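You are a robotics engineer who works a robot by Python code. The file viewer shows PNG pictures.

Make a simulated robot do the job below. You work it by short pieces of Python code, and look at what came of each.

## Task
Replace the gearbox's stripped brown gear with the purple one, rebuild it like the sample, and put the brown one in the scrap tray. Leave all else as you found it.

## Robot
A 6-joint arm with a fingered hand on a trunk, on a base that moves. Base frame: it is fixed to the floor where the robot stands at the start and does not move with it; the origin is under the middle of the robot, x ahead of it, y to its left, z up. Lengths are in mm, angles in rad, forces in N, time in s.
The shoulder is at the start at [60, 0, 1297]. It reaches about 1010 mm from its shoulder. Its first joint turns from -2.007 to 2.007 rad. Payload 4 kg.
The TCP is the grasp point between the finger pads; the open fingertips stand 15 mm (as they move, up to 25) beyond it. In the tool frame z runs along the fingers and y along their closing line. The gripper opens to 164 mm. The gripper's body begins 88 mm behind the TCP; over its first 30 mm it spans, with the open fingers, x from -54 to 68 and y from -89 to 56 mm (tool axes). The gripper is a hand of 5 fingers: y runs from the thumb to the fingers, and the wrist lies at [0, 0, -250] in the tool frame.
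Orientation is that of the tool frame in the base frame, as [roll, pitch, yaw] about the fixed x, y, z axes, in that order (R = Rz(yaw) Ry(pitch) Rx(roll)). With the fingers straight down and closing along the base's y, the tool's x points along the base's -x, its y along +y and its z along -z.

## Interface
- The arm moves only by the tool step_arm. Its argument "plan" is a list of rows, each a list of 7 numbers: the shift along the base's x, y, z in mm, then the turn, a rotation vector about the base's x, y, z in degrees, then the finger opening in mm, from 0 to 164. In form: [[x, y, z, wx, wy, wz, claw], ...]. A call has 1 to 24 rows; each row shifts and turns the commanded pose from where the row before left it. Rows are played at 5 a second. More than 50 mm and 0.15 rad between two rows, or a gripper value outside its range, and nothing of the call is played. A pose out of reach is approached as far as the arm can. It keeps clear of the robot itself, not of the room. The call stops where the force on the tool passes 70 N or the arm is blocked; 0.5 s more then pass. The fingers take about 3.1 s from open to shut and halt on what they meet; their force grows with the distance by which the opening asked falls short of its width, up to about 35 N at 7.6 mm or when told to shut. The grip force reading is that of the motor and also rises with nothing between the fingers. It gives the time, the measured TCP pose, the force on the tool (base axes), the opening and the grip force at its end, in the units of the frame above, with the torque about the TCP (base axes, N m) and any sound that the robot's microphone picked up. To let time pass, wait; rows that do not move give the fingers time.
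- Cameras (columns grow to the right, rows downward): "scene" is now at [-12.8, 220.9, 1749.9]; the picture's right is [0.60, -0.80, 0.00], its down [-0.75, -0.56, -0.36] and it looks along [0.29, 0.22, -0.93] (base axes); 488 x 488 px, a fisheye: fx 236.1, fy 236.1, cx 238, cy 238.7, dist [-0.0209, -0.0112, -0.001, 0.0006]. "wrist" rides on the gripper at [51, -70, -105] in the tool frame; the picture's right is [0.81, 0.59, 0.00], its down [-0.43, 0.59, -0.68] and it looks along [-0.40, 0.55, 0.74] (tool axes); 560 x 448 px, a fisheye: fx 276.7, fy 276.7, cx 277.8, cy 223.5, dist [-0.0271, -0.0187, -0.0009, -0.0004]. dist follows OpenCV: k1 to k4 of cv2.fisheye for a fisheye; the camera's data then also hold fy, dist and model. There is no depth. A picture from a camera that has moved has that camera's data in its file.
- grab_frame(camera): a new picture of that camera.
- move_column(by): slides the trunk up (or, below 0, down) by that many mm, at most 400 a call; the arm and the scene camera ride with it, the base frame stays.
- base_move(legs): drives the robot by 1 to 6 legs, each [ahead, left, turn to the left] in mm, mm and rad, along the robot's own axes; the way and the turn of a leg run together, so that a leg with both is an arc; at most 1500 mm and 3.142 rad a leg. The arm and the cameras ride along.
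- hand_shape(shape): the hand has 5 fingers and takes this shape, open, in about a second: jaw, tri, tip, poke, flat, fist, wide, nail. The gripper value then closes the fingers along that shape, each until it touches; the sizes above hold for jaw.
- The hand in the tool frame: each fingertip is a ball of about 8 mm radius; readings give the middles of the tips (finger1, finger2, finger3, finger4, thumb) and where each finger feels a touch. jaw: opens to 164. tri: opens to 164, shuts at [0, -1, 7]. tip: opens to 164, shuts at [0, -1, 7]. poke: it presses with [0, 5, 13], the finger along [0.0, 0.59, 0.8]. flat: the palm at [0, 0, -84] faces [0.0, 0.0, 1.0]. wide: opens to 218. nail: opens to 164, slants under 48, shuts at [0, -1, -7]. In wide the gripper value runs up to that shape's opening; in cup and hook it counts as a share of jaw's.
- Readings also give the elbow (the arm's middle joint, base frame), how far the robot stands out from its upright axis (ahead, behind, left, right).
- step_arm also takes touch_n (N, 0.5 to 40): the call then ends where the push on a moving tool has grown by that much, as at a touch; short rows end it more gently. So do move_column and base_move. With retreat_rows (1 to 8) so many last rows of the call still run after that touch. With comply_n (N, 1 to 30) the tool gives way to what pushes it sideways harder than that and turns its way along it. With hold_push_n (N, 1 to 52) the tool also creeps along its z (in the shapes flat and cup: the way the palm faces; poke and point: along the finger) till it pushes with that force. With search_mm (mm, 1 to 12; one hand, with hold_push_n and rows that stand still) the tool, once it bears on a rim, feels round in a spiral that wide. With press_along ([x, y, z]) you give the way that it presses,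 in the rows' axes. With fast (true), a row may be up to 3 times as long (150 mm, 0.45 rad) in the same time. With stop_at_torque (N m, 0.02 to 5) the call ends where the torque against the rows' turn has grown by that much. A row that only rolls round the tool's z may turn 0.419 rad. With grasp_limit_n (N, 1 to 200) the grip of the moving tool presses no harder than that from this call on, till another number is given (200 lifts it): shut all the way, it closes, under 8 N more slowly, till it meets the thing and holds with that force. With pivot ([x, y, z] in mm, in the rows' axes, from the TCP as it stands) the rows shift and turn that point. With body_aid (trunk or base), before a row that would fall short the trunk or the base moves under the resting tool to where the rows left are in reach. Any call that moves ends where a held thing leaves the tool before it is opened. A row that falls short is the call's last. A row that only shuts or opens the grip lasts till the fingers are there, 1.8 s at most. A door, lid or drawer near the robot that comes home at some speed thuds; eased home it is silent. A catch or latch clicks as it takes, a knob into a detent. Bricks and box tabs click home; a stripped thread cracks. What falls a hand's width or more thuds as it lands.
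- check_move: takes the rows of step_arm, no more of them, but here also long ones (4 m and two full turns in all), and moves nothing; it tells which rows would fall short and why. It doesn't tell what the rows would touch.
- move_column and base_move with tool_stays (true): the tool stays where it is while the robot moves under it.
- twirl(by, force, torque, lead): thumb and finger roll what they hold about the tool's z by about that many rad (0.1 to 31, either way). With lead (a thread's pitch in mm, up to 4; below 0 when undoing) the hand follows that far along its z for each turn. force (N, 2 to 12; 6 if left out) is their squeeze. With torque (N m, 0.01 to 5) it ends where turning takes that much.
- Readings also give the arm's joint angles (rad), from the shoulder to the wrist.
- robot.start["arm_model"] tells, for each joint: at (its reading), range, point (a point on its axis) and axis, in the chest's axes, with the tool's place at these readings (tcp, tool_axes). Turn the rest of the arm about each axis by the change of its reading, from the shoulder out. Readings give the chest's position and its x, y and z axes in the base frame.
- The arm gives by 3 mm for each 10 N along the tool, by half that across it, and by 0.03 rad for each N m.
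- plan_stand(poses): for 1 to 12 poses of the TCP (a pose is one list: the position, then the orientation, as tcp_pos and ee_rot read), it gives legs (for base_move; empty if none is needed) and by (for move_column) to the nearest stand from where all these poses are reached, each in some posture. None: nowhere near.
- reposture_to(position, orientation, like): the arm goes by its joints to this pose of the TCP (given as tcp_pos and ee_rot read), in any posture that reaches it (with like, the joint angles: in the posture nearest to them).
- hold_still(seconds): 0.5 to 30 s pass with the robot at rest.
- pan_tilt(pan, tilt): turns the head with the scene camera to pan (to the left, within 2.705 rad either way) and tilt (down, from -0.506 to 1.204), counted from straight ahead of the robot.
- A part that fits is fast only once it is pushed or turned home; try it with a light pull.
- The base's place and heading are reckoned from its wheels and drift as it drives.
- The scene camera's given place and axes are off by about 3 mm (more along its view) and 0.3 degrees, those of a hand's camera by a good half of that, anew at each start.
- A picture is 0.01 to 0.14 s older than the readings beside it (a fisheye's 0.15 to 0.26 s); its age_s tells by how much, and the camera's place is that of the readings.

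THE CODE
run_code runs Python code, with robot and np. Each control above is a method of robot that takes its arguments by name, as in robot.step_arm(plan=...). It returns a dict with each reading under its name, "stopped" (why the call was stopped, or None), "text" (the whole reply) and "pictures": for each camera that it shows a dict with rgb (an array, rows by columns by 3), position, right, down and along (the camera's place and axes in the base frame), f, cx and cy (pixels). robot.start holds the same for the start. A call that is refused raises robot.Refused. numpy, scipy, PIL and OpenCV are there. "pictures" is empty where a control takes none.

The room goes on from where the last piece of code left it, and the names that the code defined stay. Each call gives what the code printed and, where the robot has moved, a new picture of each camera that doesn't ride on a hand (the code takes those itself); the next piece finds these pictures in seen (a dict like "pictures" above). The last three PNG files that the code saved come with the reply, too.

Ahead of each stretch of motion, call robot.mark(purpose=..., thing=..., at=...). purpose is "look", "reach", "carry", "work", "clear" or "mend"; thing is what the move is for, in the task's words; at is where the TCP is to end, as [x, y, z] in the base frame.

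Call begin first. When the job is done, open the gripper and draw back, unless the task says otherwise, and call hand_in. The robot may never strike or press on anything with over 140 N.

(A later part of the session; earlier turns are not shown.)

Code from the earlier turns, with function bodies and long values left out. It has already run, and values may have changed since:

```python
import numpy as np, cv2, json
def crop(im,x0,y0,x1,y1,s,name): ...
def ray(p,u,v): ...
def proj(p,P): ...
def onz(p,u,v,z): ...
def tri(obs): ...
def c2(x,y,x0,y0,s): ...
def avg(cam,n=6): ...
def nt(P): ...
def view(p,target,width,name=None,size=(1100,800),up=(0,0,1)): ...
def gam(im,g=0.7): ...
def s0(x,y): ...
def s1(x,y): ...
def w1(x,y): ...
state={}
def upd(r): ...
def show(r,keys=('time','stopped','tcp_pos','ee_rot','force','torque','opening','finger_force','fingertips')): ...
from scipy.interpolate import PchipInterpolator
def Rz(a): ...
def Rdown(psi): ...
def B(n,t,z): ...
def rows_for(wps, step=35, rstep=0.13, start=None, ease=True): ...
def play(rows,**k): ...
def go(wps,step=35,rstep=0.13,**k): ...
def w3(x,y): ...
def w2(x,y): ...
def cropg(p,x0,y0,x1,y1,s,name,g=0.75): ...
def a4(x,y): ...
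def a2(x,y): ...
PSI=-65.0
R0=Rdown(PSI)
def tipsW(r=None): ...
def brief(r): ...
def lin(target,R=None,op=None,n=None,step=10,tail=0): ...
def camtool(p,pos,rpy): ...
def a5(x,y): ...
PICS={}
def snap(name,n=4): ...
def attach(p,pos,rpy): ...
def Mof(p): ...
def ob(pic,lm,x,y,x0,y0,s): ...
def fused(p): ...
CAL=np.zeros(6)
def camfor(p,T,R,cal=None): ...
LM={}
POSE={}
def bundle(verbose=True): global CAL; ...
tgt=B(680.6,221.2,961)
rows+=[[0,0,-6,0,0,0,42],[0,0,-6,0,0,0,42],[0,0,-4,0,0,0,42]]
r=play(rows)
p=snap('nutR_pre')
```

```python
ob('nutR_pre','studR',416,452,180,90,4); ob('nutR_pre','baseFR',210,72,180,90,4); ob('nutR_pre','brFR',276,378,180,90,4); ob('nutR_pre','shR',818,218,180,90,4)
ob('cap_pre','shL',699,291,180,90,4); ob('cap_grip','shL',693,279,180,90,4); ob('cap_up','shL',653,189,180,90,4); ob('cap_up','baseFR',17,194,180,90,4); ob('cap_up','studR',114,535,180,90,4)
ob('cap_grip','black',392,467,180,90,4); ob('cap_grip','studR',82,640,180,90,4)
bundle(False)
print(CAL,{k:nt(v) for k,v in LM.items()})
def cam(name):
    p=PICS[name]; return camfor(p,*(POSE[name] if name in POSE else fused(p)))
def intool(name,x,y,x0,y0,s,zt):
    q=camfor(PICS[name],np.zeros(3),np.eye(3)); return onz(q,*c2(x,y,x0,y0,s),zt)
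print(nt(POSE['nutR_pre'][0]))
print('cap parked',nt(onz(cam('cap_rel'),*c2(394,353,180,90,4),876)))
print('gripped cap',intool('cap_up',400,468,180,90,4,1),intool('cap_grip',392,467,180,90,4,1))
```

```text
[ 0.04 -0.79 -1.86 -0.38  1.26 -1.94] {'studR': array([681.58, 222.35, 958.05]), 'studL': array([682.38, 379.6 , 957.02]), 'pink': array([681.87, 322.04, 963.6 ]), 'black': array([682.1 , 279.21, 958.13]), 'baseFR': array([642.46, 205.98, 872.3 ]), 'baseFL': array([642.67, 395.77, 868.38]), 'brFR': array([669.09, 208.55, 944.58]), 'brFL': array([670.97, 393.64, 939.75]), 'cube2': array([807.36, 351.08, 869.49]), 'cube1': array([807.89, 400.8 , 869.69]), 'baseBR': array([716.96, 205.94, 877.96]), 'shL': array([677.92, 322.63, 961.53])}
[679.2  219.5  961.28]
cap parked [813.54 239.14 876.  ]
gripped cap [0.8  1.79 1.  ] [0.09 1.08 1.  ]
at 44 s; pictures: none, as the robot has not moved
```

```python
d=B(1.8,2.4,-1.0)
r=play([[*d,0,0,0,34]])
p=snap('nutR_c')
robot.mark(purpose="work",thing="gearbox's right nut",at=[522,490,962])
r=upd(robot.twirl(by=-6.28,force=8,lead=-1.5)); brief(r)
state['open']=r['opening']
p=snap('nutR_t1'); print(tipsW())
cropg(PICS['nutR_c'],220,140,340,250,8,'a.png')
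cropg(p,220,140,340,250,8,'b.png')
```

```text
time: 44.7 | tcp_pos: [521.3, 492.3, 960.0] | ee_rot: [3.14, 0.001, 2.006] | force: [0.2, 0.7, -0.1] | torque: [0.02, 0.0, 0.01] | opening: 35.2 | finger_force: 2.0 | fingertips: [[110.6, -36.5, -8.6], [13.5, 18.6, 5.1], [-13.1, 18.3, 4.9], [-111.3, -36.4, -9.6], [-0.3, -22.3, 4.5]]
   nt [681.12 224.02 960.  ] dR [-0.01 -0.11 -0.06]
time: 90.4 | tcp_pos: [522.1, 491.4, 961.6] | ee_rot: [-3.141, -0.006, 2.005] | force: [0.0, 1.2, 0.0] | mean force: [0.29, 0.27, -0.13] | torque: [0.01, 0.03, -0.01] | opening: 30.2 | finger_force: 0.2 | fingertips: [[113.0, -36.5, -11.1], [14.2, 18.8, 6.3], [-14.3, 19.6, 7.2], [-110.5, -36.0, -8.6], [0.6, -22.9, 6.7]] | fingers rolled: -6.283 | strokes: 6
   nt [681.46 222.86 961.6 ] dR [ 0.3   0.18 -0.12]
[[645.52 335.97 973.4 ]
 [700.33 237.01 955.37]
 [700.99 208.51 954.3 ]
 [644.94 112.49 969.56]
 [658.56 223.61 954.92]]
at 90 s; pictures: scene, a.png, b.png
```

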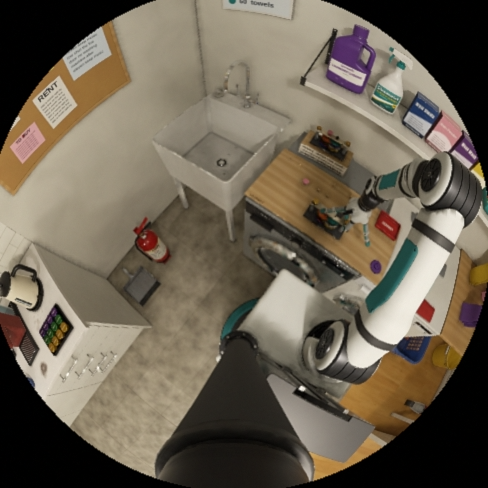

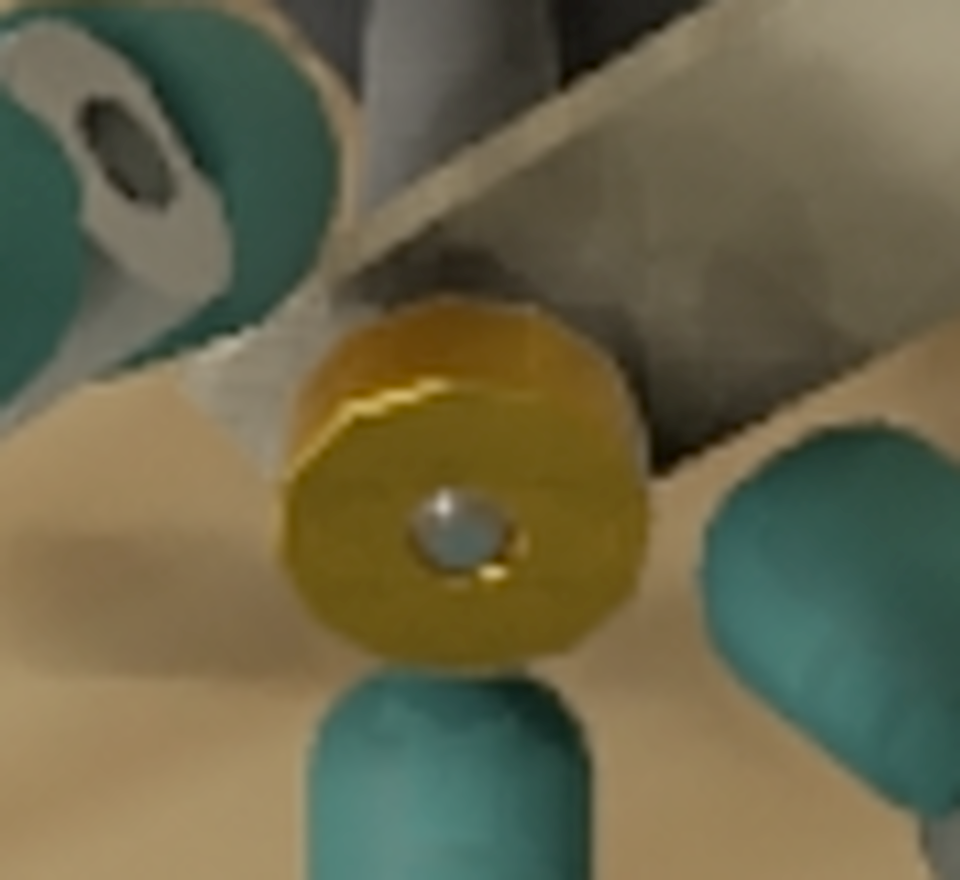

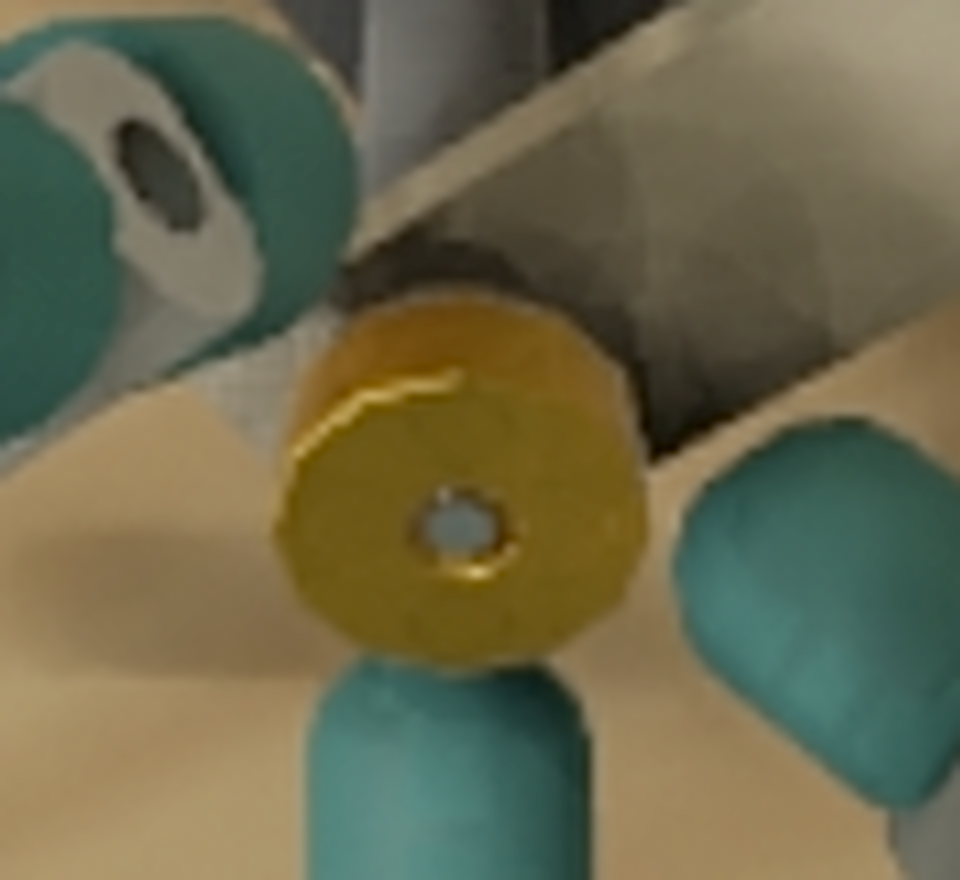

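```python
import time
def ecc(pa,pb,box,mode=cv2.MOTION_TRANSLATION,mask=None):
    x0,y0,x1,y1=box
    a=cv2.cvtColor(pa['rgb'],cv2.COLOR_RGB2GRAY).astype(np.float32); b=cv2.cvtColor(pb['rgb'],cv2.COLOR_RGB2GRAY).astype(np.float32)
    w=np.array([[1,0,x0],[0,1,y0]],np.float32)
    c,w=cv2.findTransformECC(a[y0:y1,x0:x1],b,w,mode,(3,200,1e-6),None,3)
    ctr=np.array([(x1-x0)/2,(y1-y0)/2,1]); return c,w@ctr-[x0+ctr[0],y0+ctr[1]]
A,Bp=PICS['nutR_c'],PICS['nutR_t1']
print('shaft',ecc(A,Bp,(355,120,395,160)))
print('edge',ecc(A,Bp,(265,140,300,170)))
def yellow(p,box):
    x0,y0,x1,y1=box; c=p['rgb'][y0:y1,x0:x1].astype(float)
    m=np.clip(((c[...,0]-c[...,2])/(c[...,0]+1)-0.5)/0.2,0,1)
    Y,X=np.mgrid[y0:y1,x0:x1]; return (X*m).sum()/m.sum(),(Y*m).sum()/m.sum(),m.sum()
print(yellow(A,(250,170,305,230)),yellow(Bp,(250,170,305,230)))
```

```text
shaft (0.9867287483595552, array([-1.45, -2.01]))
edge (0.9818909458777869, array([-0.01, -1.9 ]))
(np.float64(277.5771562538072), np.float64(200.72183057233792), np.float64(1750.9105596539666)) (np.float64(277.3373717651748), np.float64(199.8568938615929), np.float64(1785.8774909556087))
at 90 s; pictures: none, as the robot has not moved
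```

```python
t0=time.time()
r=upd(robot.twirl(by=-31,force=7,lead=-1.0)); brief(r); print(time.time()-t0)
state['open']=r['opening']
p=snap('nutR_t2'); print(tipsW())
cropg(p,220,140,340,250,8,'b.png')
print(yellow(p,(250,170,305,230)))
```

```text
time: 153.3 | tcp_pos: [522.2, 491.3, 963.9] | ee_rot: [3.139, -0.025, -1.48] | force: [0.1, 0.1, 0.6] | mean force: [0.3, 0.2, -0.35] | torque: [0.03, 0.0, -0.06] | opening: 27.1 | finger_force: 0.0 | fingertips: [[109.7, -36.4, -6.8], [12.9, 16.7, 5.2], [-12.1, 17.2, 6.5], [-109.5, -35.0, -6.9], [-0.7, -20.8, 6.0]] | fingers rolled: -15.359 | strokes: 6
   nt [681.51 222.73 963.9 ] dR [ -0.33   2.02 160.19]
439.38385009765625
[[678.38 107.38 973.35]
 [661.36 216.19 959.07]
 [669.4  239.82 957.14]
 [751.84 313.84 967.97]
 [701.24 216.15 957.83]]
(np.float64(276.6333014338286), np.float64(197.67430235972338), np.float64(1806.211186833396))
at 153 s; pictures: scene, b.png
```

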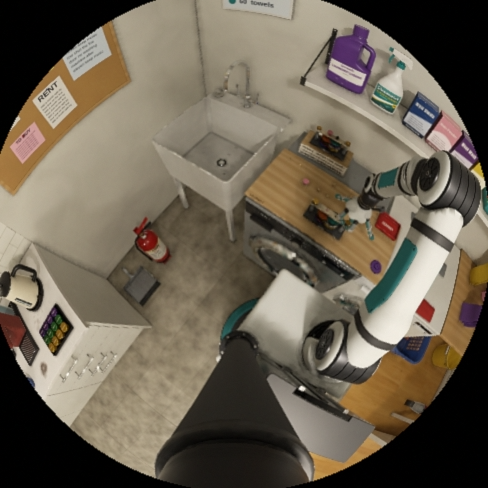

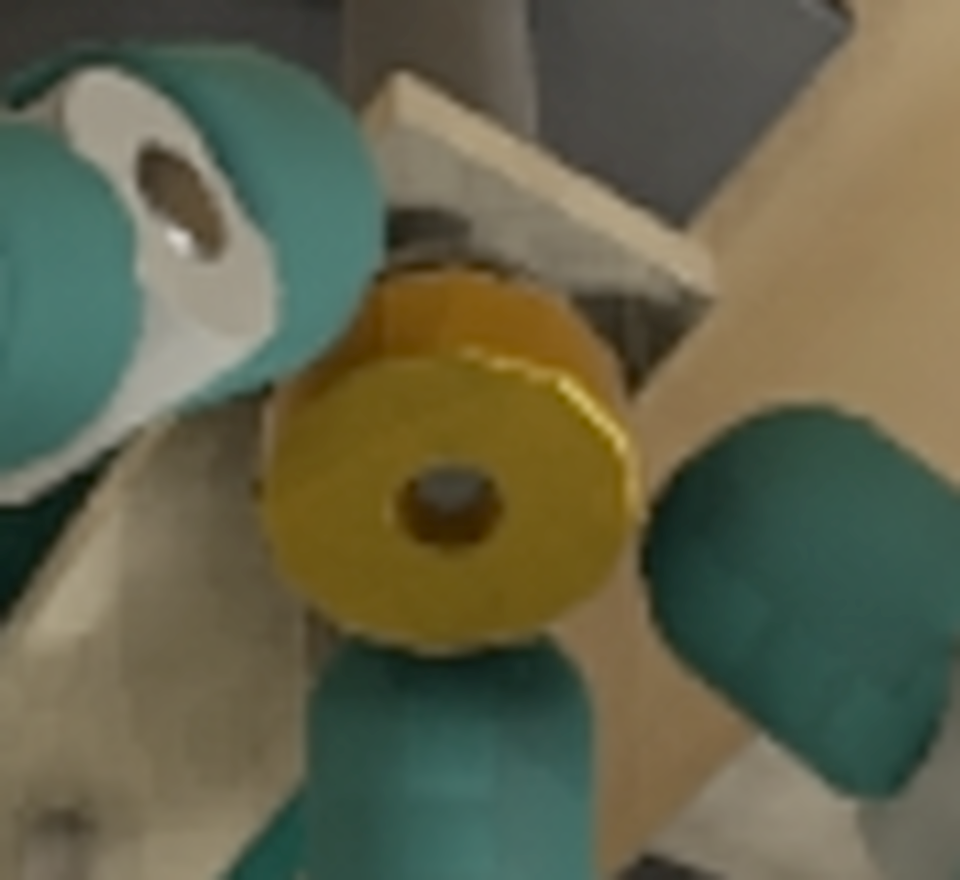

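```python
print(r['text'])
crop(p['rgb'],0,0,560,448,2,'a.png')
cropg(p,140,60,380,330,5,'b.png')
```

```text
time: 153.3
tcp_pos: [522.2, 491.3, 963.9]
ee_rot: [3.139, -0.025, -1.48]
force: [0.1, 0.1, 0.6]
mean force: [0.3, 0.2, -0.35]
torque: [0.03, 0.0, -0.06]
opening: 27.1
finger_force: 0.0
shape: tip
fingertips: [[109.7, -36.4, -6.8], [12.9, 16.7, 5.2], [-12.1, 17.2, 6.5], [-109.5, -35.0, -6.9], [-0.7, -20.8, 6.0]]
joint angles: [-0.199, 0.693, 0.0, 1.916, -0.035, 0.548, -2.562]
elbow: [330.1, 352.8, 1543.9]
trunk travel left (down, up): [-825.0, 165.0]
robot x, y, heading: [71.8, 175.5, 0.443]
stands out: [628.0, 321.0, 308.0, 314.0]
chest position: [72.5, 176.9, 1296.9]
chest axes: [[0.9044, 0.4267, -0.0017], [-0.4267, 0.9044, -0.0013], [0.0009, 0.0019, 1.0]]
head pan, tilt: [0.642, 1.201]
fingers rolled: -15.359
strokes: 6
at 153 s; pictures: a.png, b.png
```

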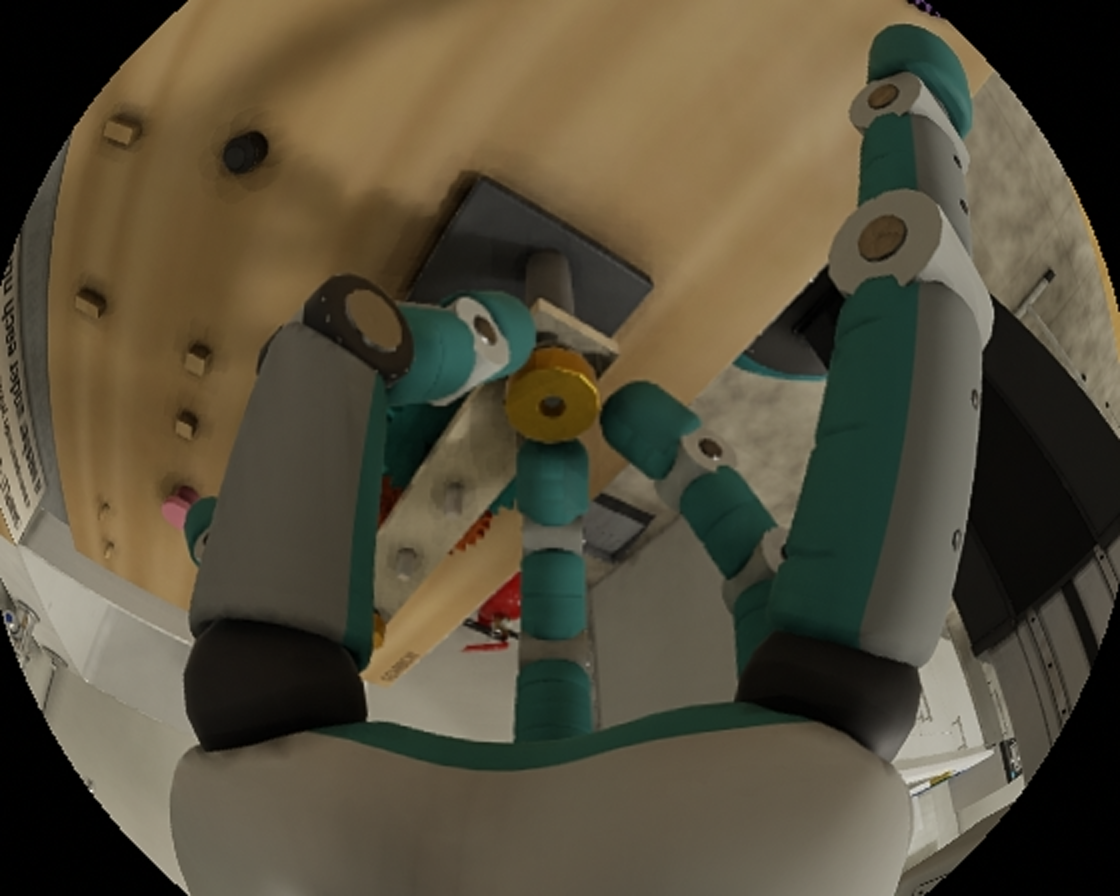

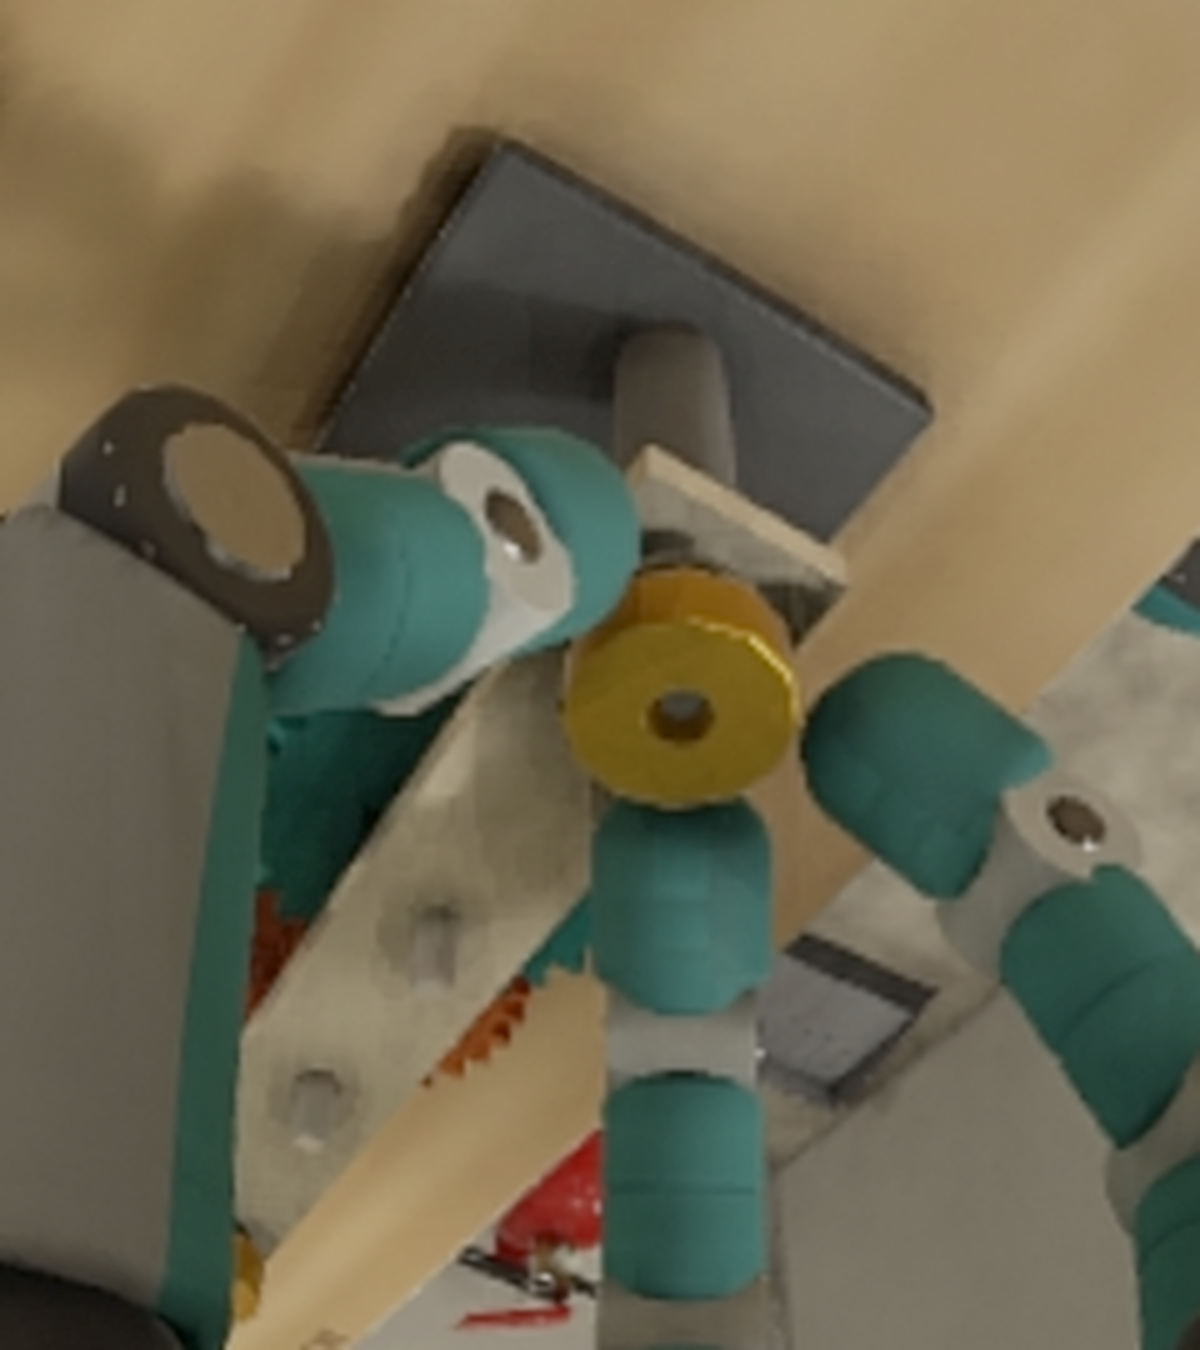

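```python
for lm,x,y in [('baseBR',506,152),('baseFR',932,413),('brFR',847,588),('brBR',645,472),('shR',431,985),('shL',313,1140)]: ob('nutR_t2',lm,x,y,140,60,5)
for lm,x,y in [('cube2',196,361),('cube1',183,428),('rail1',119,134),('rail2',87,305),('capP',238,158)]: ob('nutR_t2',lm,x,y,0,0,2)
ob('cap_rel','capP',394,353,180,90,4); ob('W4','rail1',642,512,0,0,2); ob('W3','rail1',130,246,0,0,2); ob('knob_above','rail2',475,622,0,0,2); ob('W2','rail2',430,533,0,0,2); ob('W2','brBR',143,510,225,95,7)
bundle()
print(state['R'][:,2], POSE['nutR_t2'][1][:,2])
print('nut top in tool',intool('nutR_t2',449,508,220,140,8,3.0))
```

```text
cal [ 0.41 -1.08 -1.51 -3.07 -0.42 -3.52] cost 75.17981542628486 tool pts [[1.22 0.83 2.7 ]]
studR [681.85 222.59 957.88] [('W4', [0.3, 0.2]), ('W2', [0.2, -0.2]), ('cap_pre', [0.9, 0.5]), ('nutR_pre', [-0.1, 0.1]), ('cap_up', [-0.5, -1.1]), ('cap_grip', [-0.1, 0.1])]
studL [682.27 379.91 956.95] [('W4', [-0.2, -0.2]), ('W2', [-0.2, 0.2]), ('W5', [-0.2, -0.0]), ('W6', [-0.0, 0.1]), ('W7', [0.3, -0.1])]
pink [681.92 322.38 963.44] [('W4', [-0.3, 0.5]), ('W2', [0.2, -0.0]), ('W5', [0.2, -0.2]), ('W6', [0.0, -0.0])]
black [682.24 279.47 957.91] [('W4', [0.3, 0.0]), ('W2', [-0.4, 0.5]), ('W5', [-0.1, 0.1]), ('W6', [-0.1, 0.2]), ('cap_pre', [-0.4, -0.1]), ('cap_grip', [0.1, -0.5])]
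baseFR [643.03 206.21 872.29] [('W4', [-0.0, -0.2]), ('W2', [-0.0, 0.1]), ('nutR_pre', [-0.1, -0.1]), ('cap_up', [0.5, 0.4]), ('nutR_t2', [0.3, -0.0])]
baseFL [642.86 395.9  868.34] [('W4', [0.5, 0.2]), ('W2', [-0.0, -0.9]), ('knob_above', [-0.3, -0.1])]
brFR [669.39 208.85 944.47] [('W4', [-0.3, -0.8]), ('W2', [-0.0, 0.1]), ('nutR_pre', [0.2, 0.3]), ('nutR_t2', [0.1, -0.1])]
brFL [670.84 393.87 939.78] [('W4', [0.1, -0.2]), ('W2', [0.4, -0.4]), ('W5', [0.0, 0.3])]
cube2 [808.   351.34 869.12] [('W4', [-0.5, -0.2]), ('W2', [-0.5, 0.2]), ('W5', [0.0, -0.2]), ('W6', [0.1, -0.3]), ('W7', [-0.1, 0.1]), ('cap_pre', [-0.2, 0.3]), ('W3', [0.1, -0.0]), ('nutR_t2', [-0.5, 0.3])]
cube1 [808.15 401.32 870.11] [('W3', [-0.4, -0.7]), ('W4', [0.2, 0.9]), ('W2', [-0.1, 0.3]), ('knob_down2', [0.3, -0.0]), ('knob_above', [0.0, -0.2]), ('nutR_t2', [0.0, -0.0])]
baseBR [721.43 206.26 874.36] [('W2', [-0.2, -0.2]), ('nutR_t2', [-0.1, 0.2])]
shR [682.16 280.16 955.04] [('nutR_pre', [-0.0, -0.0]), ('nutR_t2', [-0.0, 0.0])]
shL [681.64 322.5  955.3 ] [('cap_pre', [-0.0, -0.4]), ('cap_grip', [-0.2, 0.1]), ('cap_up', [0.1, 0.2]), ('nutR_t2', [-0.2, 0.1])]
brBR [695.27 209.32 943.96] [('nutR_t2', [0.0, -0.1]), ('W2', [0.1, 0.1])]
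rail1 [884.42 251.35 871.34] [('nutR_t2', [0.9, 0.1]), ('W4', [0.2, -0.1]), ('W3', [0.0, 1.0])]
rail2 [888.16 351.32 868.97] [('nutR_t2', [0.2, -0.3]), ('knob_above', [0.1, 0.4]), ('W2', [0.7, -0.0])]
capP [813.06 239.49 876.04] [('nutR_t2', [-0.2, -0.0]), ('cap_rel', [-0.1, -0.1])]
W2 [ 653.82  196.94 1038.73] [ 0.01  0.21  0.19 -0.04 -0.51  0.74]
W3 [867.54 465.99 981.77] [-0.22 -1.25  0.42 -1.45 -0.35  0.6 ]
W4 [ 684.38  319.82 1013.14] [-0.    0.63 -0.26  1.59  0.13 -1.27]
W5 [682.04 320.79 965.23] [ 0.14  0.08 -0.49 -0.11  0.23 -0.08]
W6 [681.91 320.78 964.72] [ 0.28 -0.17  0.26 -0.03  0.37  0.25]
W7 [681.12 321.52 994.16] [-0.07  1.19  0.18  0.18 -0.02 -0.23]
cap_grip [681.58 278.66 958.57] [-0.78 -0.7  -0.65 -0.11 -0.04 -0.03]
cap_pre [679.42 278.65 959.4 ] [ 0.36 -0.03 -0.06 -0.5  -0.47  0.41]
cap_rel [816.17 235.82 894.79] [-0.3  -0.19 -0.17 -0.03  0.03  0.01]
cap_up [681.48 278.28 982.64] [-0.08  0.05 -0.45  0.69 -0.3  -0.41]
knob_above [791.26 468.24 891.96] [-0.35  0.1   0.48 -0.35 -0.07  0.1 ]
knob_down2 [792.   470.35 875.32] [ 0.22  0.82 -0.15  0.08  0.04  0.28]
nutR_pre [679.42 219.45 961.15] [ 1.11 -0.31  0.7  -0.17  0.08  0.09]
nutR_t2 [682.12 223.17 963.99] [-0.1  -0.34  0.02 -0.29  1.08 -0.51]
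[-0.   -0.03 -1.  ] [-0.   -0.03 -1.  ]
nut top in tool [-0.04  0.11  3.  ]
at 153 s; pictures: none, as the robot has not moved
```

```python
def tilt_fix():
    z=state['R'][:,2]; return np.degrees(np.cross(z,[0,0,-1.]))
def psi_now():
    y=state['R'][:,1]; return np.degrees(np.arctan2(-y[0],y[1]))
def roll_rows(deg,dz=0,op=None,dxy=(0,0),maxd=23.5):
    n=int(np.ceil(abs(deg)/maxd)); op=state['open'] if op is None else op
    d=B(dxy[0],dxy[1],dz)/n
    return [[*map(float,d),0,0,deg/n,float(op)] for i in range(n)]
def still(n,op): return [[0,0,0,0,0,0,float(op)] for i in range(n)]
robot.mark(purpose="work",thing="gearbox's right nut",at=[522,491,965])
w=tilt_fix(); print(w,psi_now())
rows=[[0,0,-0.5,*w,32]]+roll_rows(PSI-psi_now(),0,32)
t0=time.time()
r=play(rows)
p=snap('nutR_s0',2); print('nut',yellow(p,(245,165,310,235)))
r=play(still(2,14)+roll_rows(180,1.5,14)+still(2,14),grasp_limit_n=9)
print(time.time()-t0)
p=snap('nutR_s1',2); print('nut',yellow(p,(245,165,310,235)))
cropg(PICS['nutR_s0'],220,140,340,250,6,'a.png')
cropg(p,220,140,340,250,6,'b.png')
```

```text
[ 1.44 -0.02  0.  ] 95.1985329964443
time: 155.4 | tcp_pos: [522.3, 493.8, 964.0] | ee_rot: [-3.137, 0.006, 2.002] | force: [1.5, -0.2, -0.8] | torque: [0.01, -0.03, -0.01] | opening: 32.8 | finger_force: 0.1 | fingertips: [[109.9, -35.5, -8.7], [13.5, 18.5, 5.2], [-14.8, 19.5, 7.0], [-109.5, -35.0, -6.9], [0.0, -24.6, 5.6]]
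   nt [682.67 224.95 964.  ] dR [-0.42  0.09 -0.29]
nut (np.float64(276.22827697397), np.float64(199.32497653659033), np.float64(1895.6614569990393))
time: 158.9 | tcp_pos: [521.9, 492.5, 964.2] | ee_rot: [3.138, 0.002, -1.137] | force: [-0.2, -1.6, -0.3] | mean force: [-0.23, -1.78, -0.71] | torque: [-0.03, -0.01, 0.0] | opening: 21.0 | finger_force: 9.0 | fingertips: [[92.3, -30.3, 3.7], [10.3, 13.9, 6.7], [-10.2, 14.1, 5.2], [-89.0, -29.2, 4.5], [-0.1, -18.2, 6.4]] | touch: [-, [8.1, 8.1, 6.4], [-6.9, 7.7, 5.9], -, [1.1, -13.0, 5.9]]
   nt [681.75 223.94 964.2 ] dR [  0.37  -0.03 179.85]
33.47638392448425
nut (np.float64(278.0911417505351), np.float64(196.66277708027891), np.float64(1725.9573890095317))
at 159 s; pictures: scene, a.png, b.png
```

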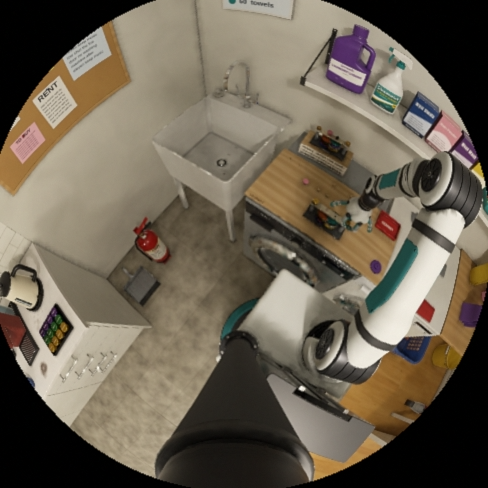

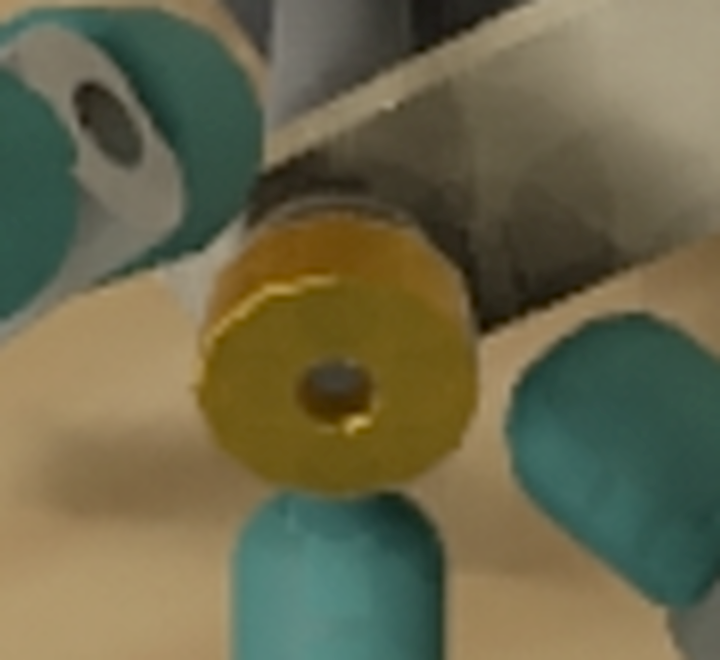

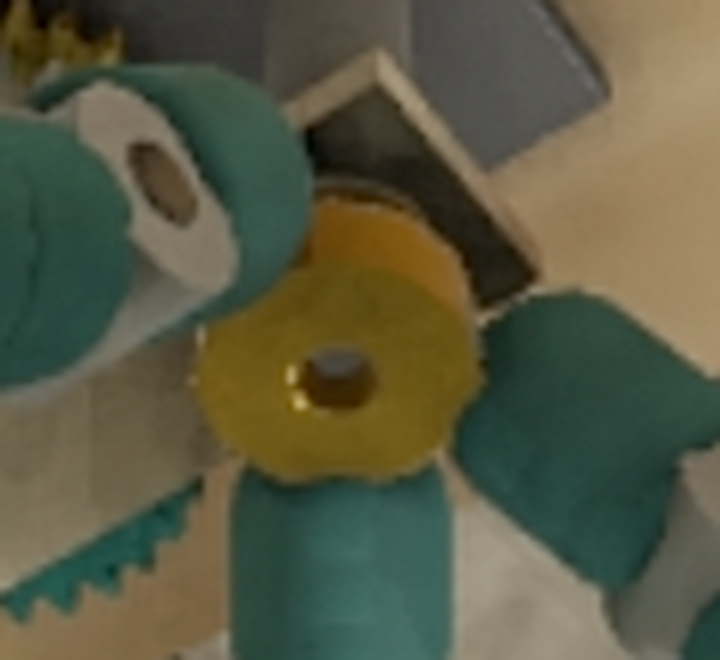

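```python
LOG=[]
def quiet(rows,**k):
    r=upd(robot.step_arm(plan=rows,**k)); state['open']=rows[-1][6]; return r
def undo_stroke(deg=180,pre=1.5,back_dz=None,dxy=(0,0),tag='n'):
    rise=deg/360.
    r=quiet([[0,0,0,0,0,0,31]]+roll_rows(-deg,-pre if back_dz is None else back_dz,31,dxy))
    p0=snap(tag+'_0',1); y0=yellow(p0,(245,165,310,235))
    r=quiet(still(2,14)+roll_rows(deg,pre+rise,14)+still(3,14),grasp_limit_n=9)
    p1=snap(tag+'_1',2); y1=yellow(p1,(245,165,310,235))
    f=np.array(r['mean force'])
    print('t %.0f'%r['time'],nt(state['pos']),'F',nt(f),'open %.1f'%r['opening'],'start',np.round(y0[:2],1),'end',np.round(y1[:2],1),r['stopped'],r.get('heard'))
    return f,y0,y1
f,y0,y1=undo_stroke(back_dz=-1.0,dxy=(0,-0.8))
for i in range(3):
    if f[2]>-0.6: break
    f,y0,y1=undo_stroke()
cropg(PICS['n_0'],220,140,340,250,6,'a.png')
cropg(PICS['n_1'],220,140,340,250,6,'b.png')
```

```text
t 165 [681.23 223.31 966.6 ] F [1.36 1.21 0.11] open 19.9 start [276.1 197.3] end [278.7 198.2] None None
at 165 s; pictures: scene, a.png, b.png
```

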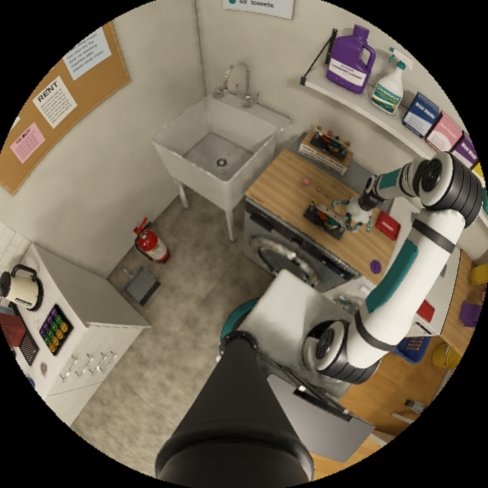

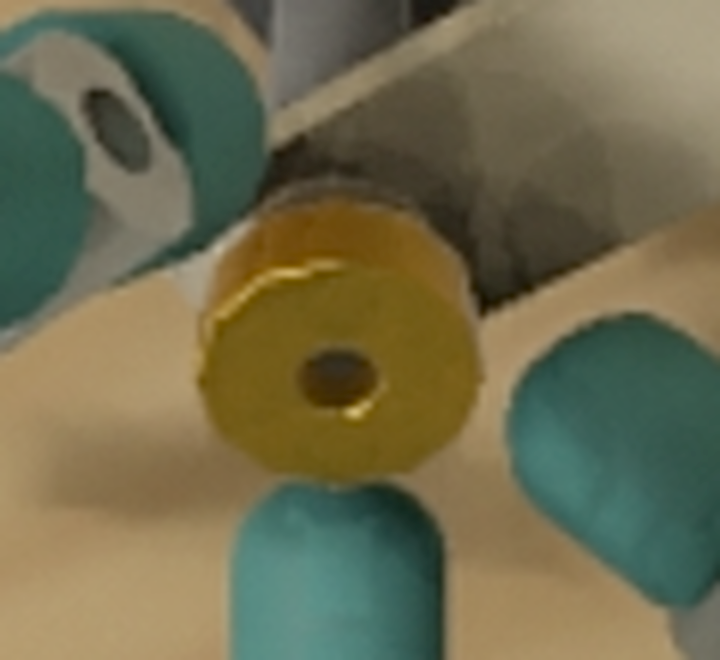

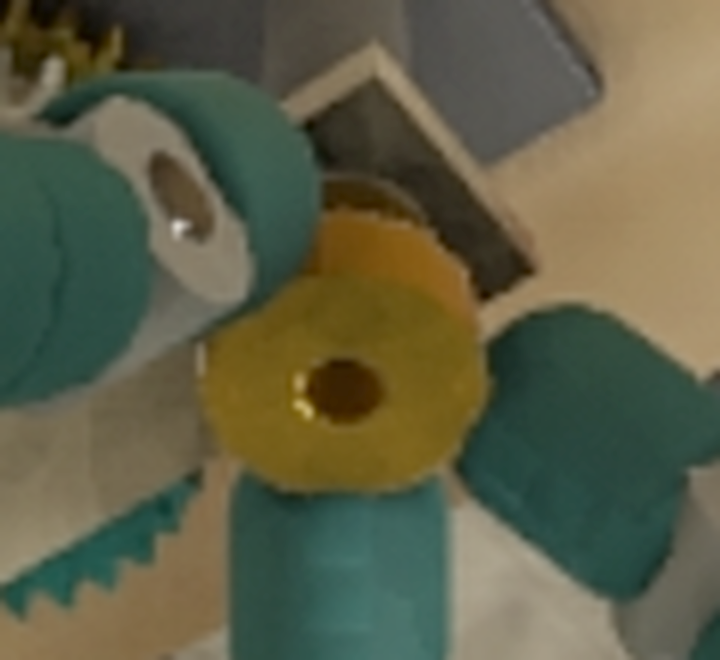

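```python
robot.mark(purpose="carry",thing="gearbox's right nut",at=[round(x) for x in B(808,351,885)])
d=B(0.4,0.4,2)
r=play([[*d,0,0,0,14],[0,0,3,0,0,0,14],[0,0,4,0,0,0,14],[0,0,5,0,0,0,14],[0,0,5,0,0,0,14],[0,0,5,0,0,0,14]],touch_n=6)
p=snap('nutR_up'); print(tipsW())
cropg(p,200,90,360,250,7,'a.png')
```

```text
time: 167.1 | tcp_pos: [522.8, 492.5, 989.6] | ee_rot: [3.139, -0.002, -1.14] | force: [-0.3, 0.0, 0.0] | torque: [0.01, 0.03, 0.01] | opening: 19.9 | finger_force: 8.9 | fingertips: [[90.2, -29.5, 5.1], [11.0, 15.6, 6.6], [-8.3, 14.1, 5.7], [-89.2, -28.9, 4.3], [-0.5, -17.2, 6.3]] | touch: [-, [9.4, 8.8, 6.2], [-7.1, 8.7, 6.5], -, [1.5, -12.2, 5.9]]
   nt [682.57 223.56 989.6 ] dR [  0.14   0.26 179.68]
[[711.31 133.11 984.6 ]
 [666.86 212.68 983.06]
 [668.52 231.97 983.92]
 [712.19 312.51 985.05]
 [699.75 223.91 983.25]]
at 167 s; pictures: scene, a.png
```

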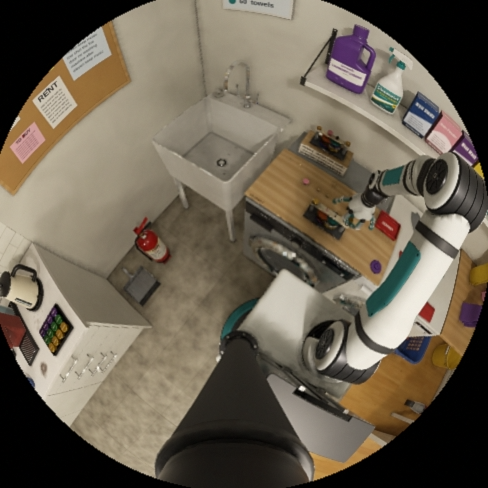

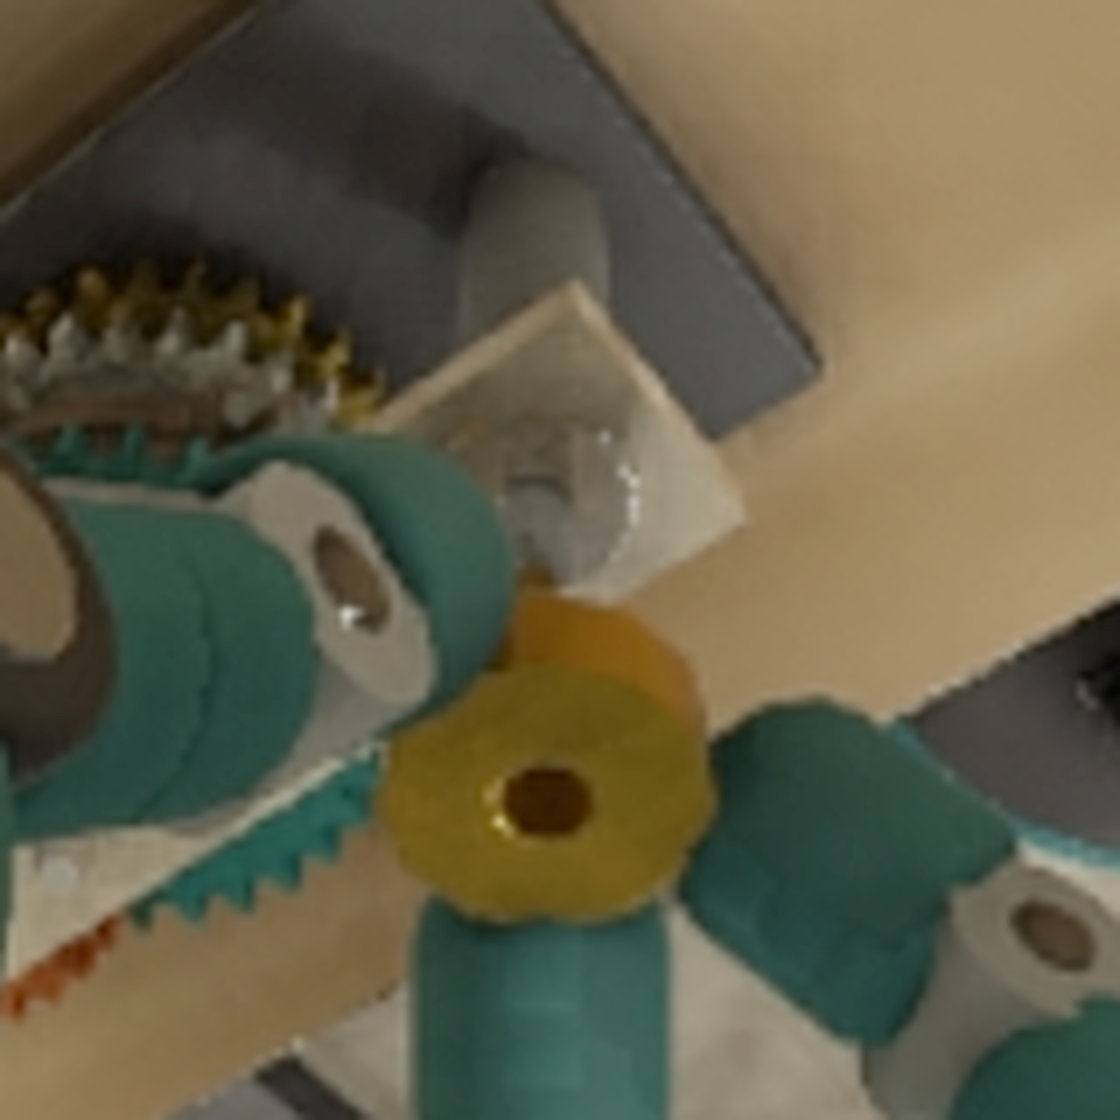

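```python
print('nut in tool',intool('nutR_up',548,800,200,90,7,3.3))
def path_yaw(wps,step=30,maxd=8.3):
    # wps: (pos, psi, opening); rotation purely about the vertical, any size
    P=[np.r_[state['pos'],psi_now(),state['open']]]+[np.r_[w[0],w[1],w[2]] for w in wps]
    L=[0]
    for a,b in zip(P[:-1],P[1:]): L.append(L[-1]+max(np.linalg.norm(b[:3]-a[:3])/step,abs(b[3]-a[3])/maxd,0.05))
    f=PchipInterpolator(L,np.array(P)); N=int(np.ceil(L[-1]))
    while True:
        Q=f(np.linspace(0,L[-1],N+1)); D=np.diff(Q,axis=0)
        if np.linalg.norm(D[:,:3],axis=1).max()<49 and np.abs(D[:,3]).max()<maxd*1.03: break
        N+=1
    return [[*map(float,d[:3]),0.,0.,float(d[3]),float(np.clip(q[4],0,164))] for d,q in zip(D,Q[1:])]
rows=path_yaw([(B(775,310,992),-20,14),(B(803,346,945),-60,14),(B(807.5,350.8,895),-60,14)],step=28,maxd=20)
print(len(rows)); print(np.array(rows).round(1))
try: print(robot.check_move(plan=rows)['text'])
except robot.Refused as e: print(e)
```

```text
nut in tool [0.4  1.36 3.3 ]
12
[[  7.9  14.9   0.8   0.    0.  -19.8  14. ]
 [  7.4  15.3   0.6   0.    0.  -19.2  14. ]
 [  6.9  15.6   0.4   0.    0.  -18.7  14. ]
 [  6.4  15.8   0.3   0.    0.  -18.1  14. ]
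 [  5.9  16.1   0.2   0.    0.  -17.7  14. ]
 [  5.5  16.3   0.1   0.    0.  -17.2  14. ]
 [  5.   16.5   0.    0.    0.  -16.8  14. ]
 [  4.7  17.9  -3.8   0.    0.  -17.8  14. ]
 [  4.5  20.6 -19.3   0.    0.  -19.7  14. ]
 [  2.9  13.  -23.7   0.    0.   -9.7  14. ]
 [  1.4   4.5 -23.4   0.    0.   -0.   14. ]
 [  0.6   1.9 -26.9   0.    0.    0.   14. ]]
every row is in reach
fingertips at the last pose, as now bent (base frame): [[512.0, 722.0, 889.0], [589.0, 677.0, 888.0], [598.0, 659.0, 888.0], [601.0, 568.0, 890.0], [567.0, 651.0, 888.0]]
at 167 s; pictures: scene
```

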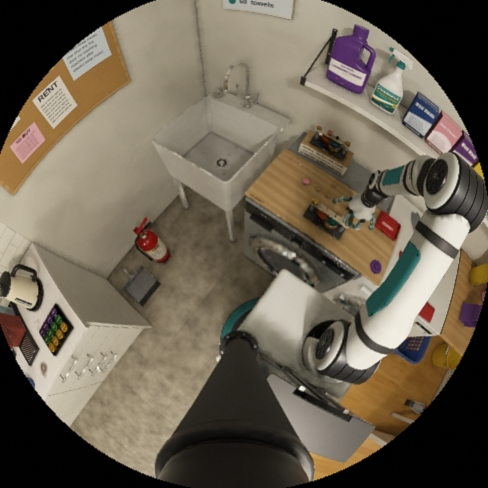

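```python
def soft_end(rows):
    last=np.array(rows[-1]); a=last.copy(); b=last.copy(); a[:6]*=0.7; b[:6]*=0.3
    return rows[:-1]+[list(map(float,a)),list(map(float,b))]
def run_path(wps,step=28,**k):
    try:
        return play(soft_end(path_yaw(wps,step,20)),**k)
    except robot.Refused as e:
        print('refused:',e)
    rows=soft_end(path_yaw(wps,step,8.2))
    while len(rows)>24:
        quiet(rows[:24],**k); rows=rows[24:]
    return play(rows,**k)
r=run_path([(B(775,310,992),-20,14),(B(803,346,945),-60,14),(B(807.0,350.8,895),-60,14)])
p=snap('nutR_above'); print(tipsW()); print(nt(fused(p)[0]))
crop(p['rgb'],0,0,560,448,2,'a.png')
```

```text
refused: row 1 steps farther than a row can; nothing moved
time: 174.2 | tcp_pos: [580.5, 660.4, 894.8] | ee_rot: [3.139, 0.002, 2.099] | force: [0.0, 0.1, -0.4] | torque: [0.0, 0.02, 0.04] | opening: 19.6 | finger_force: 8.9 | fingertips: [[90.2, -29.5, 5.1], [10.1, 15.3, 5.9], [-10.6, 14.2, 5.9], [-89.2, -28.9, 4.3], [-0.6, -17.2, 7.5]] | touch: [-, [8.5, 9.3, 5.3], [-6.9, 8.2, 6.6], -, [1.8, -11.9, 6.9]]
   nt [806.16 351.01 894.8 ] dR [-0.03 -0.18  5.26]
[[768.76 438.22 889.44]
 [820.52 362.42 888.92]
 [821.27 341.71 888.96]
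 [785.33 259.58 890.6 ]
 [789.11 348.87 887.26]]
[805.68 351.15 894.8 ]
at 174 s; pictures: scene, a.png
```

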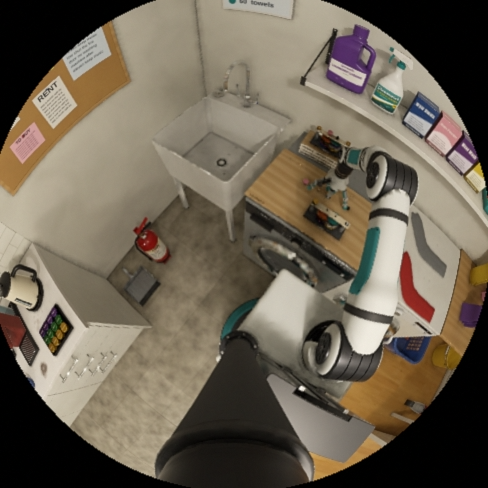

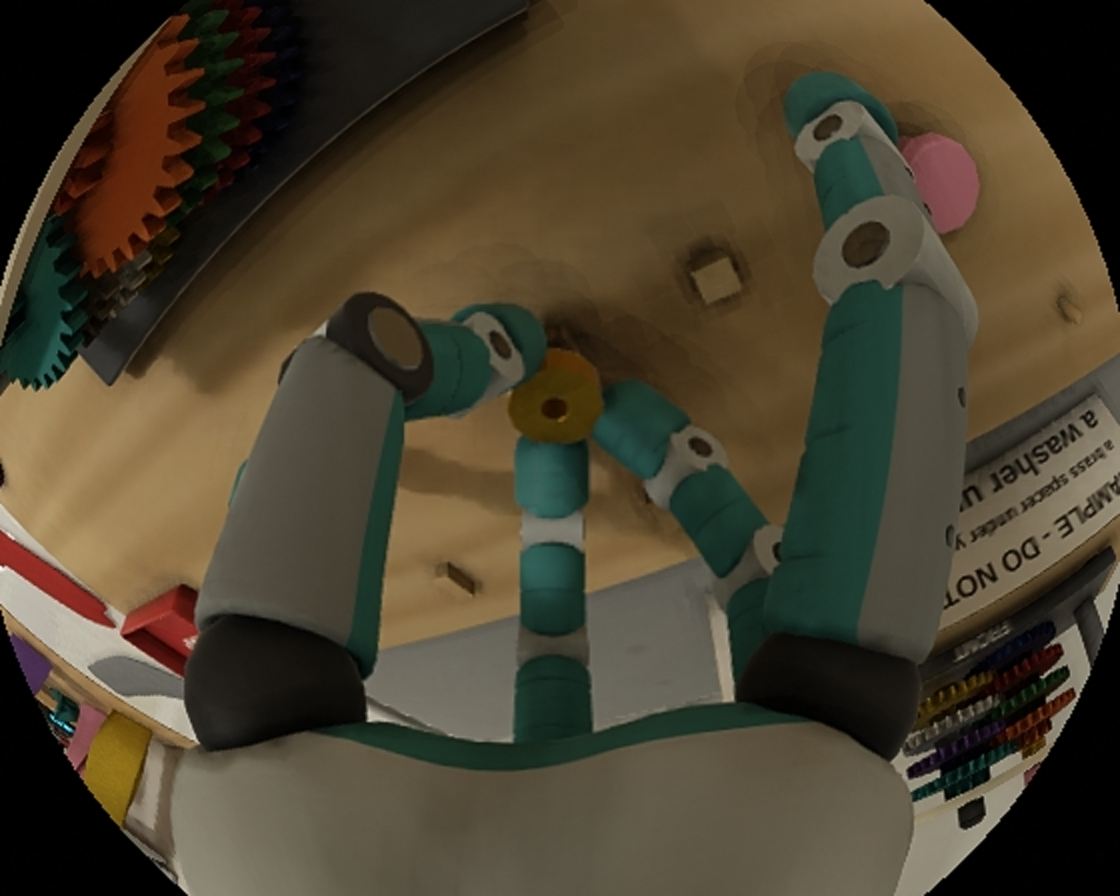

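```python
ob('nutR_above','cube1',716,281,0,0,2); ob('nutR_above','baseBR',108,383,0,0,2)
q=cam('nutR_above')
print(nt(onz(q,*c2(716,281,0,0,2),869.5)),nt(LM['cube1']), 'nut',nt(onz(q,*c2(554,408,0,0,2),894.8-3.3)))
e=nt(onz(q,*c2(716,281,0,0,2),869.5))-nt(LM['cube1'])
nut=nt(onz(q,*c2(554,408,0,0,2),894.8-3.3))-e
dd=nt(LM['cube2'])-nut; print(dd)
if np.abs(dd[:2]).max()<4:
    d=B(dd[0],dd[1],-4)
    r=play([[*d,0,0,0,14],[0,0,-2,0,0,0,14]]+[[0,0,-1,0,0,0,14]]*9,touch_n=1.8)
    p=snap('nutR_down'); print(tipsW())
    cropg(p,200,90,400,250,5,'a.png')
```

```text
[806.02 401.58 869.5 ] [808.15 401.32 870.11] nut [806.67 351.2  891.5 ]
[ -0.8    0.39 -22.99]
time: 176.6 | tcp_pos: [579.6, 659.7, 884.3] | ee_rot: [3.137, 0.002, 2.099] | force: [0.3, -0.8, 0.8] | torque: [-0.04, 0.03, -0.04] | opening: 19.6 | finger_force: 8.9 | fingertips: [[90.2, -29.5, 5.1], [10.1, 15.3, 5.9], [-10.6, 14.2, 5.9], [-89.2, -28.9, 4.3], [-0.6, -17.2, 7.5]] | touch: [-, [7.7, 8.9, 6.2], [-6.8, 9.6, 6.0], -, [3.8, -12.2, 6.7]] | stopped in row 9: the force on the tool changed by as much as was asked; the commanded pose now lies on the row's line, as far along as the tool got
   nt [805.05 350.76 884.3 ] dR [ 0.02 -0.29  5.26]
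[[767.66 437.97 878.88]
 [819.42 362.17 878.45]
 [820.17 341.46 878.49]
 [784.23 259.33 880.05]
 [788.01 348.62 876.72]]
at 177 s; pictures: scene, a.png
```

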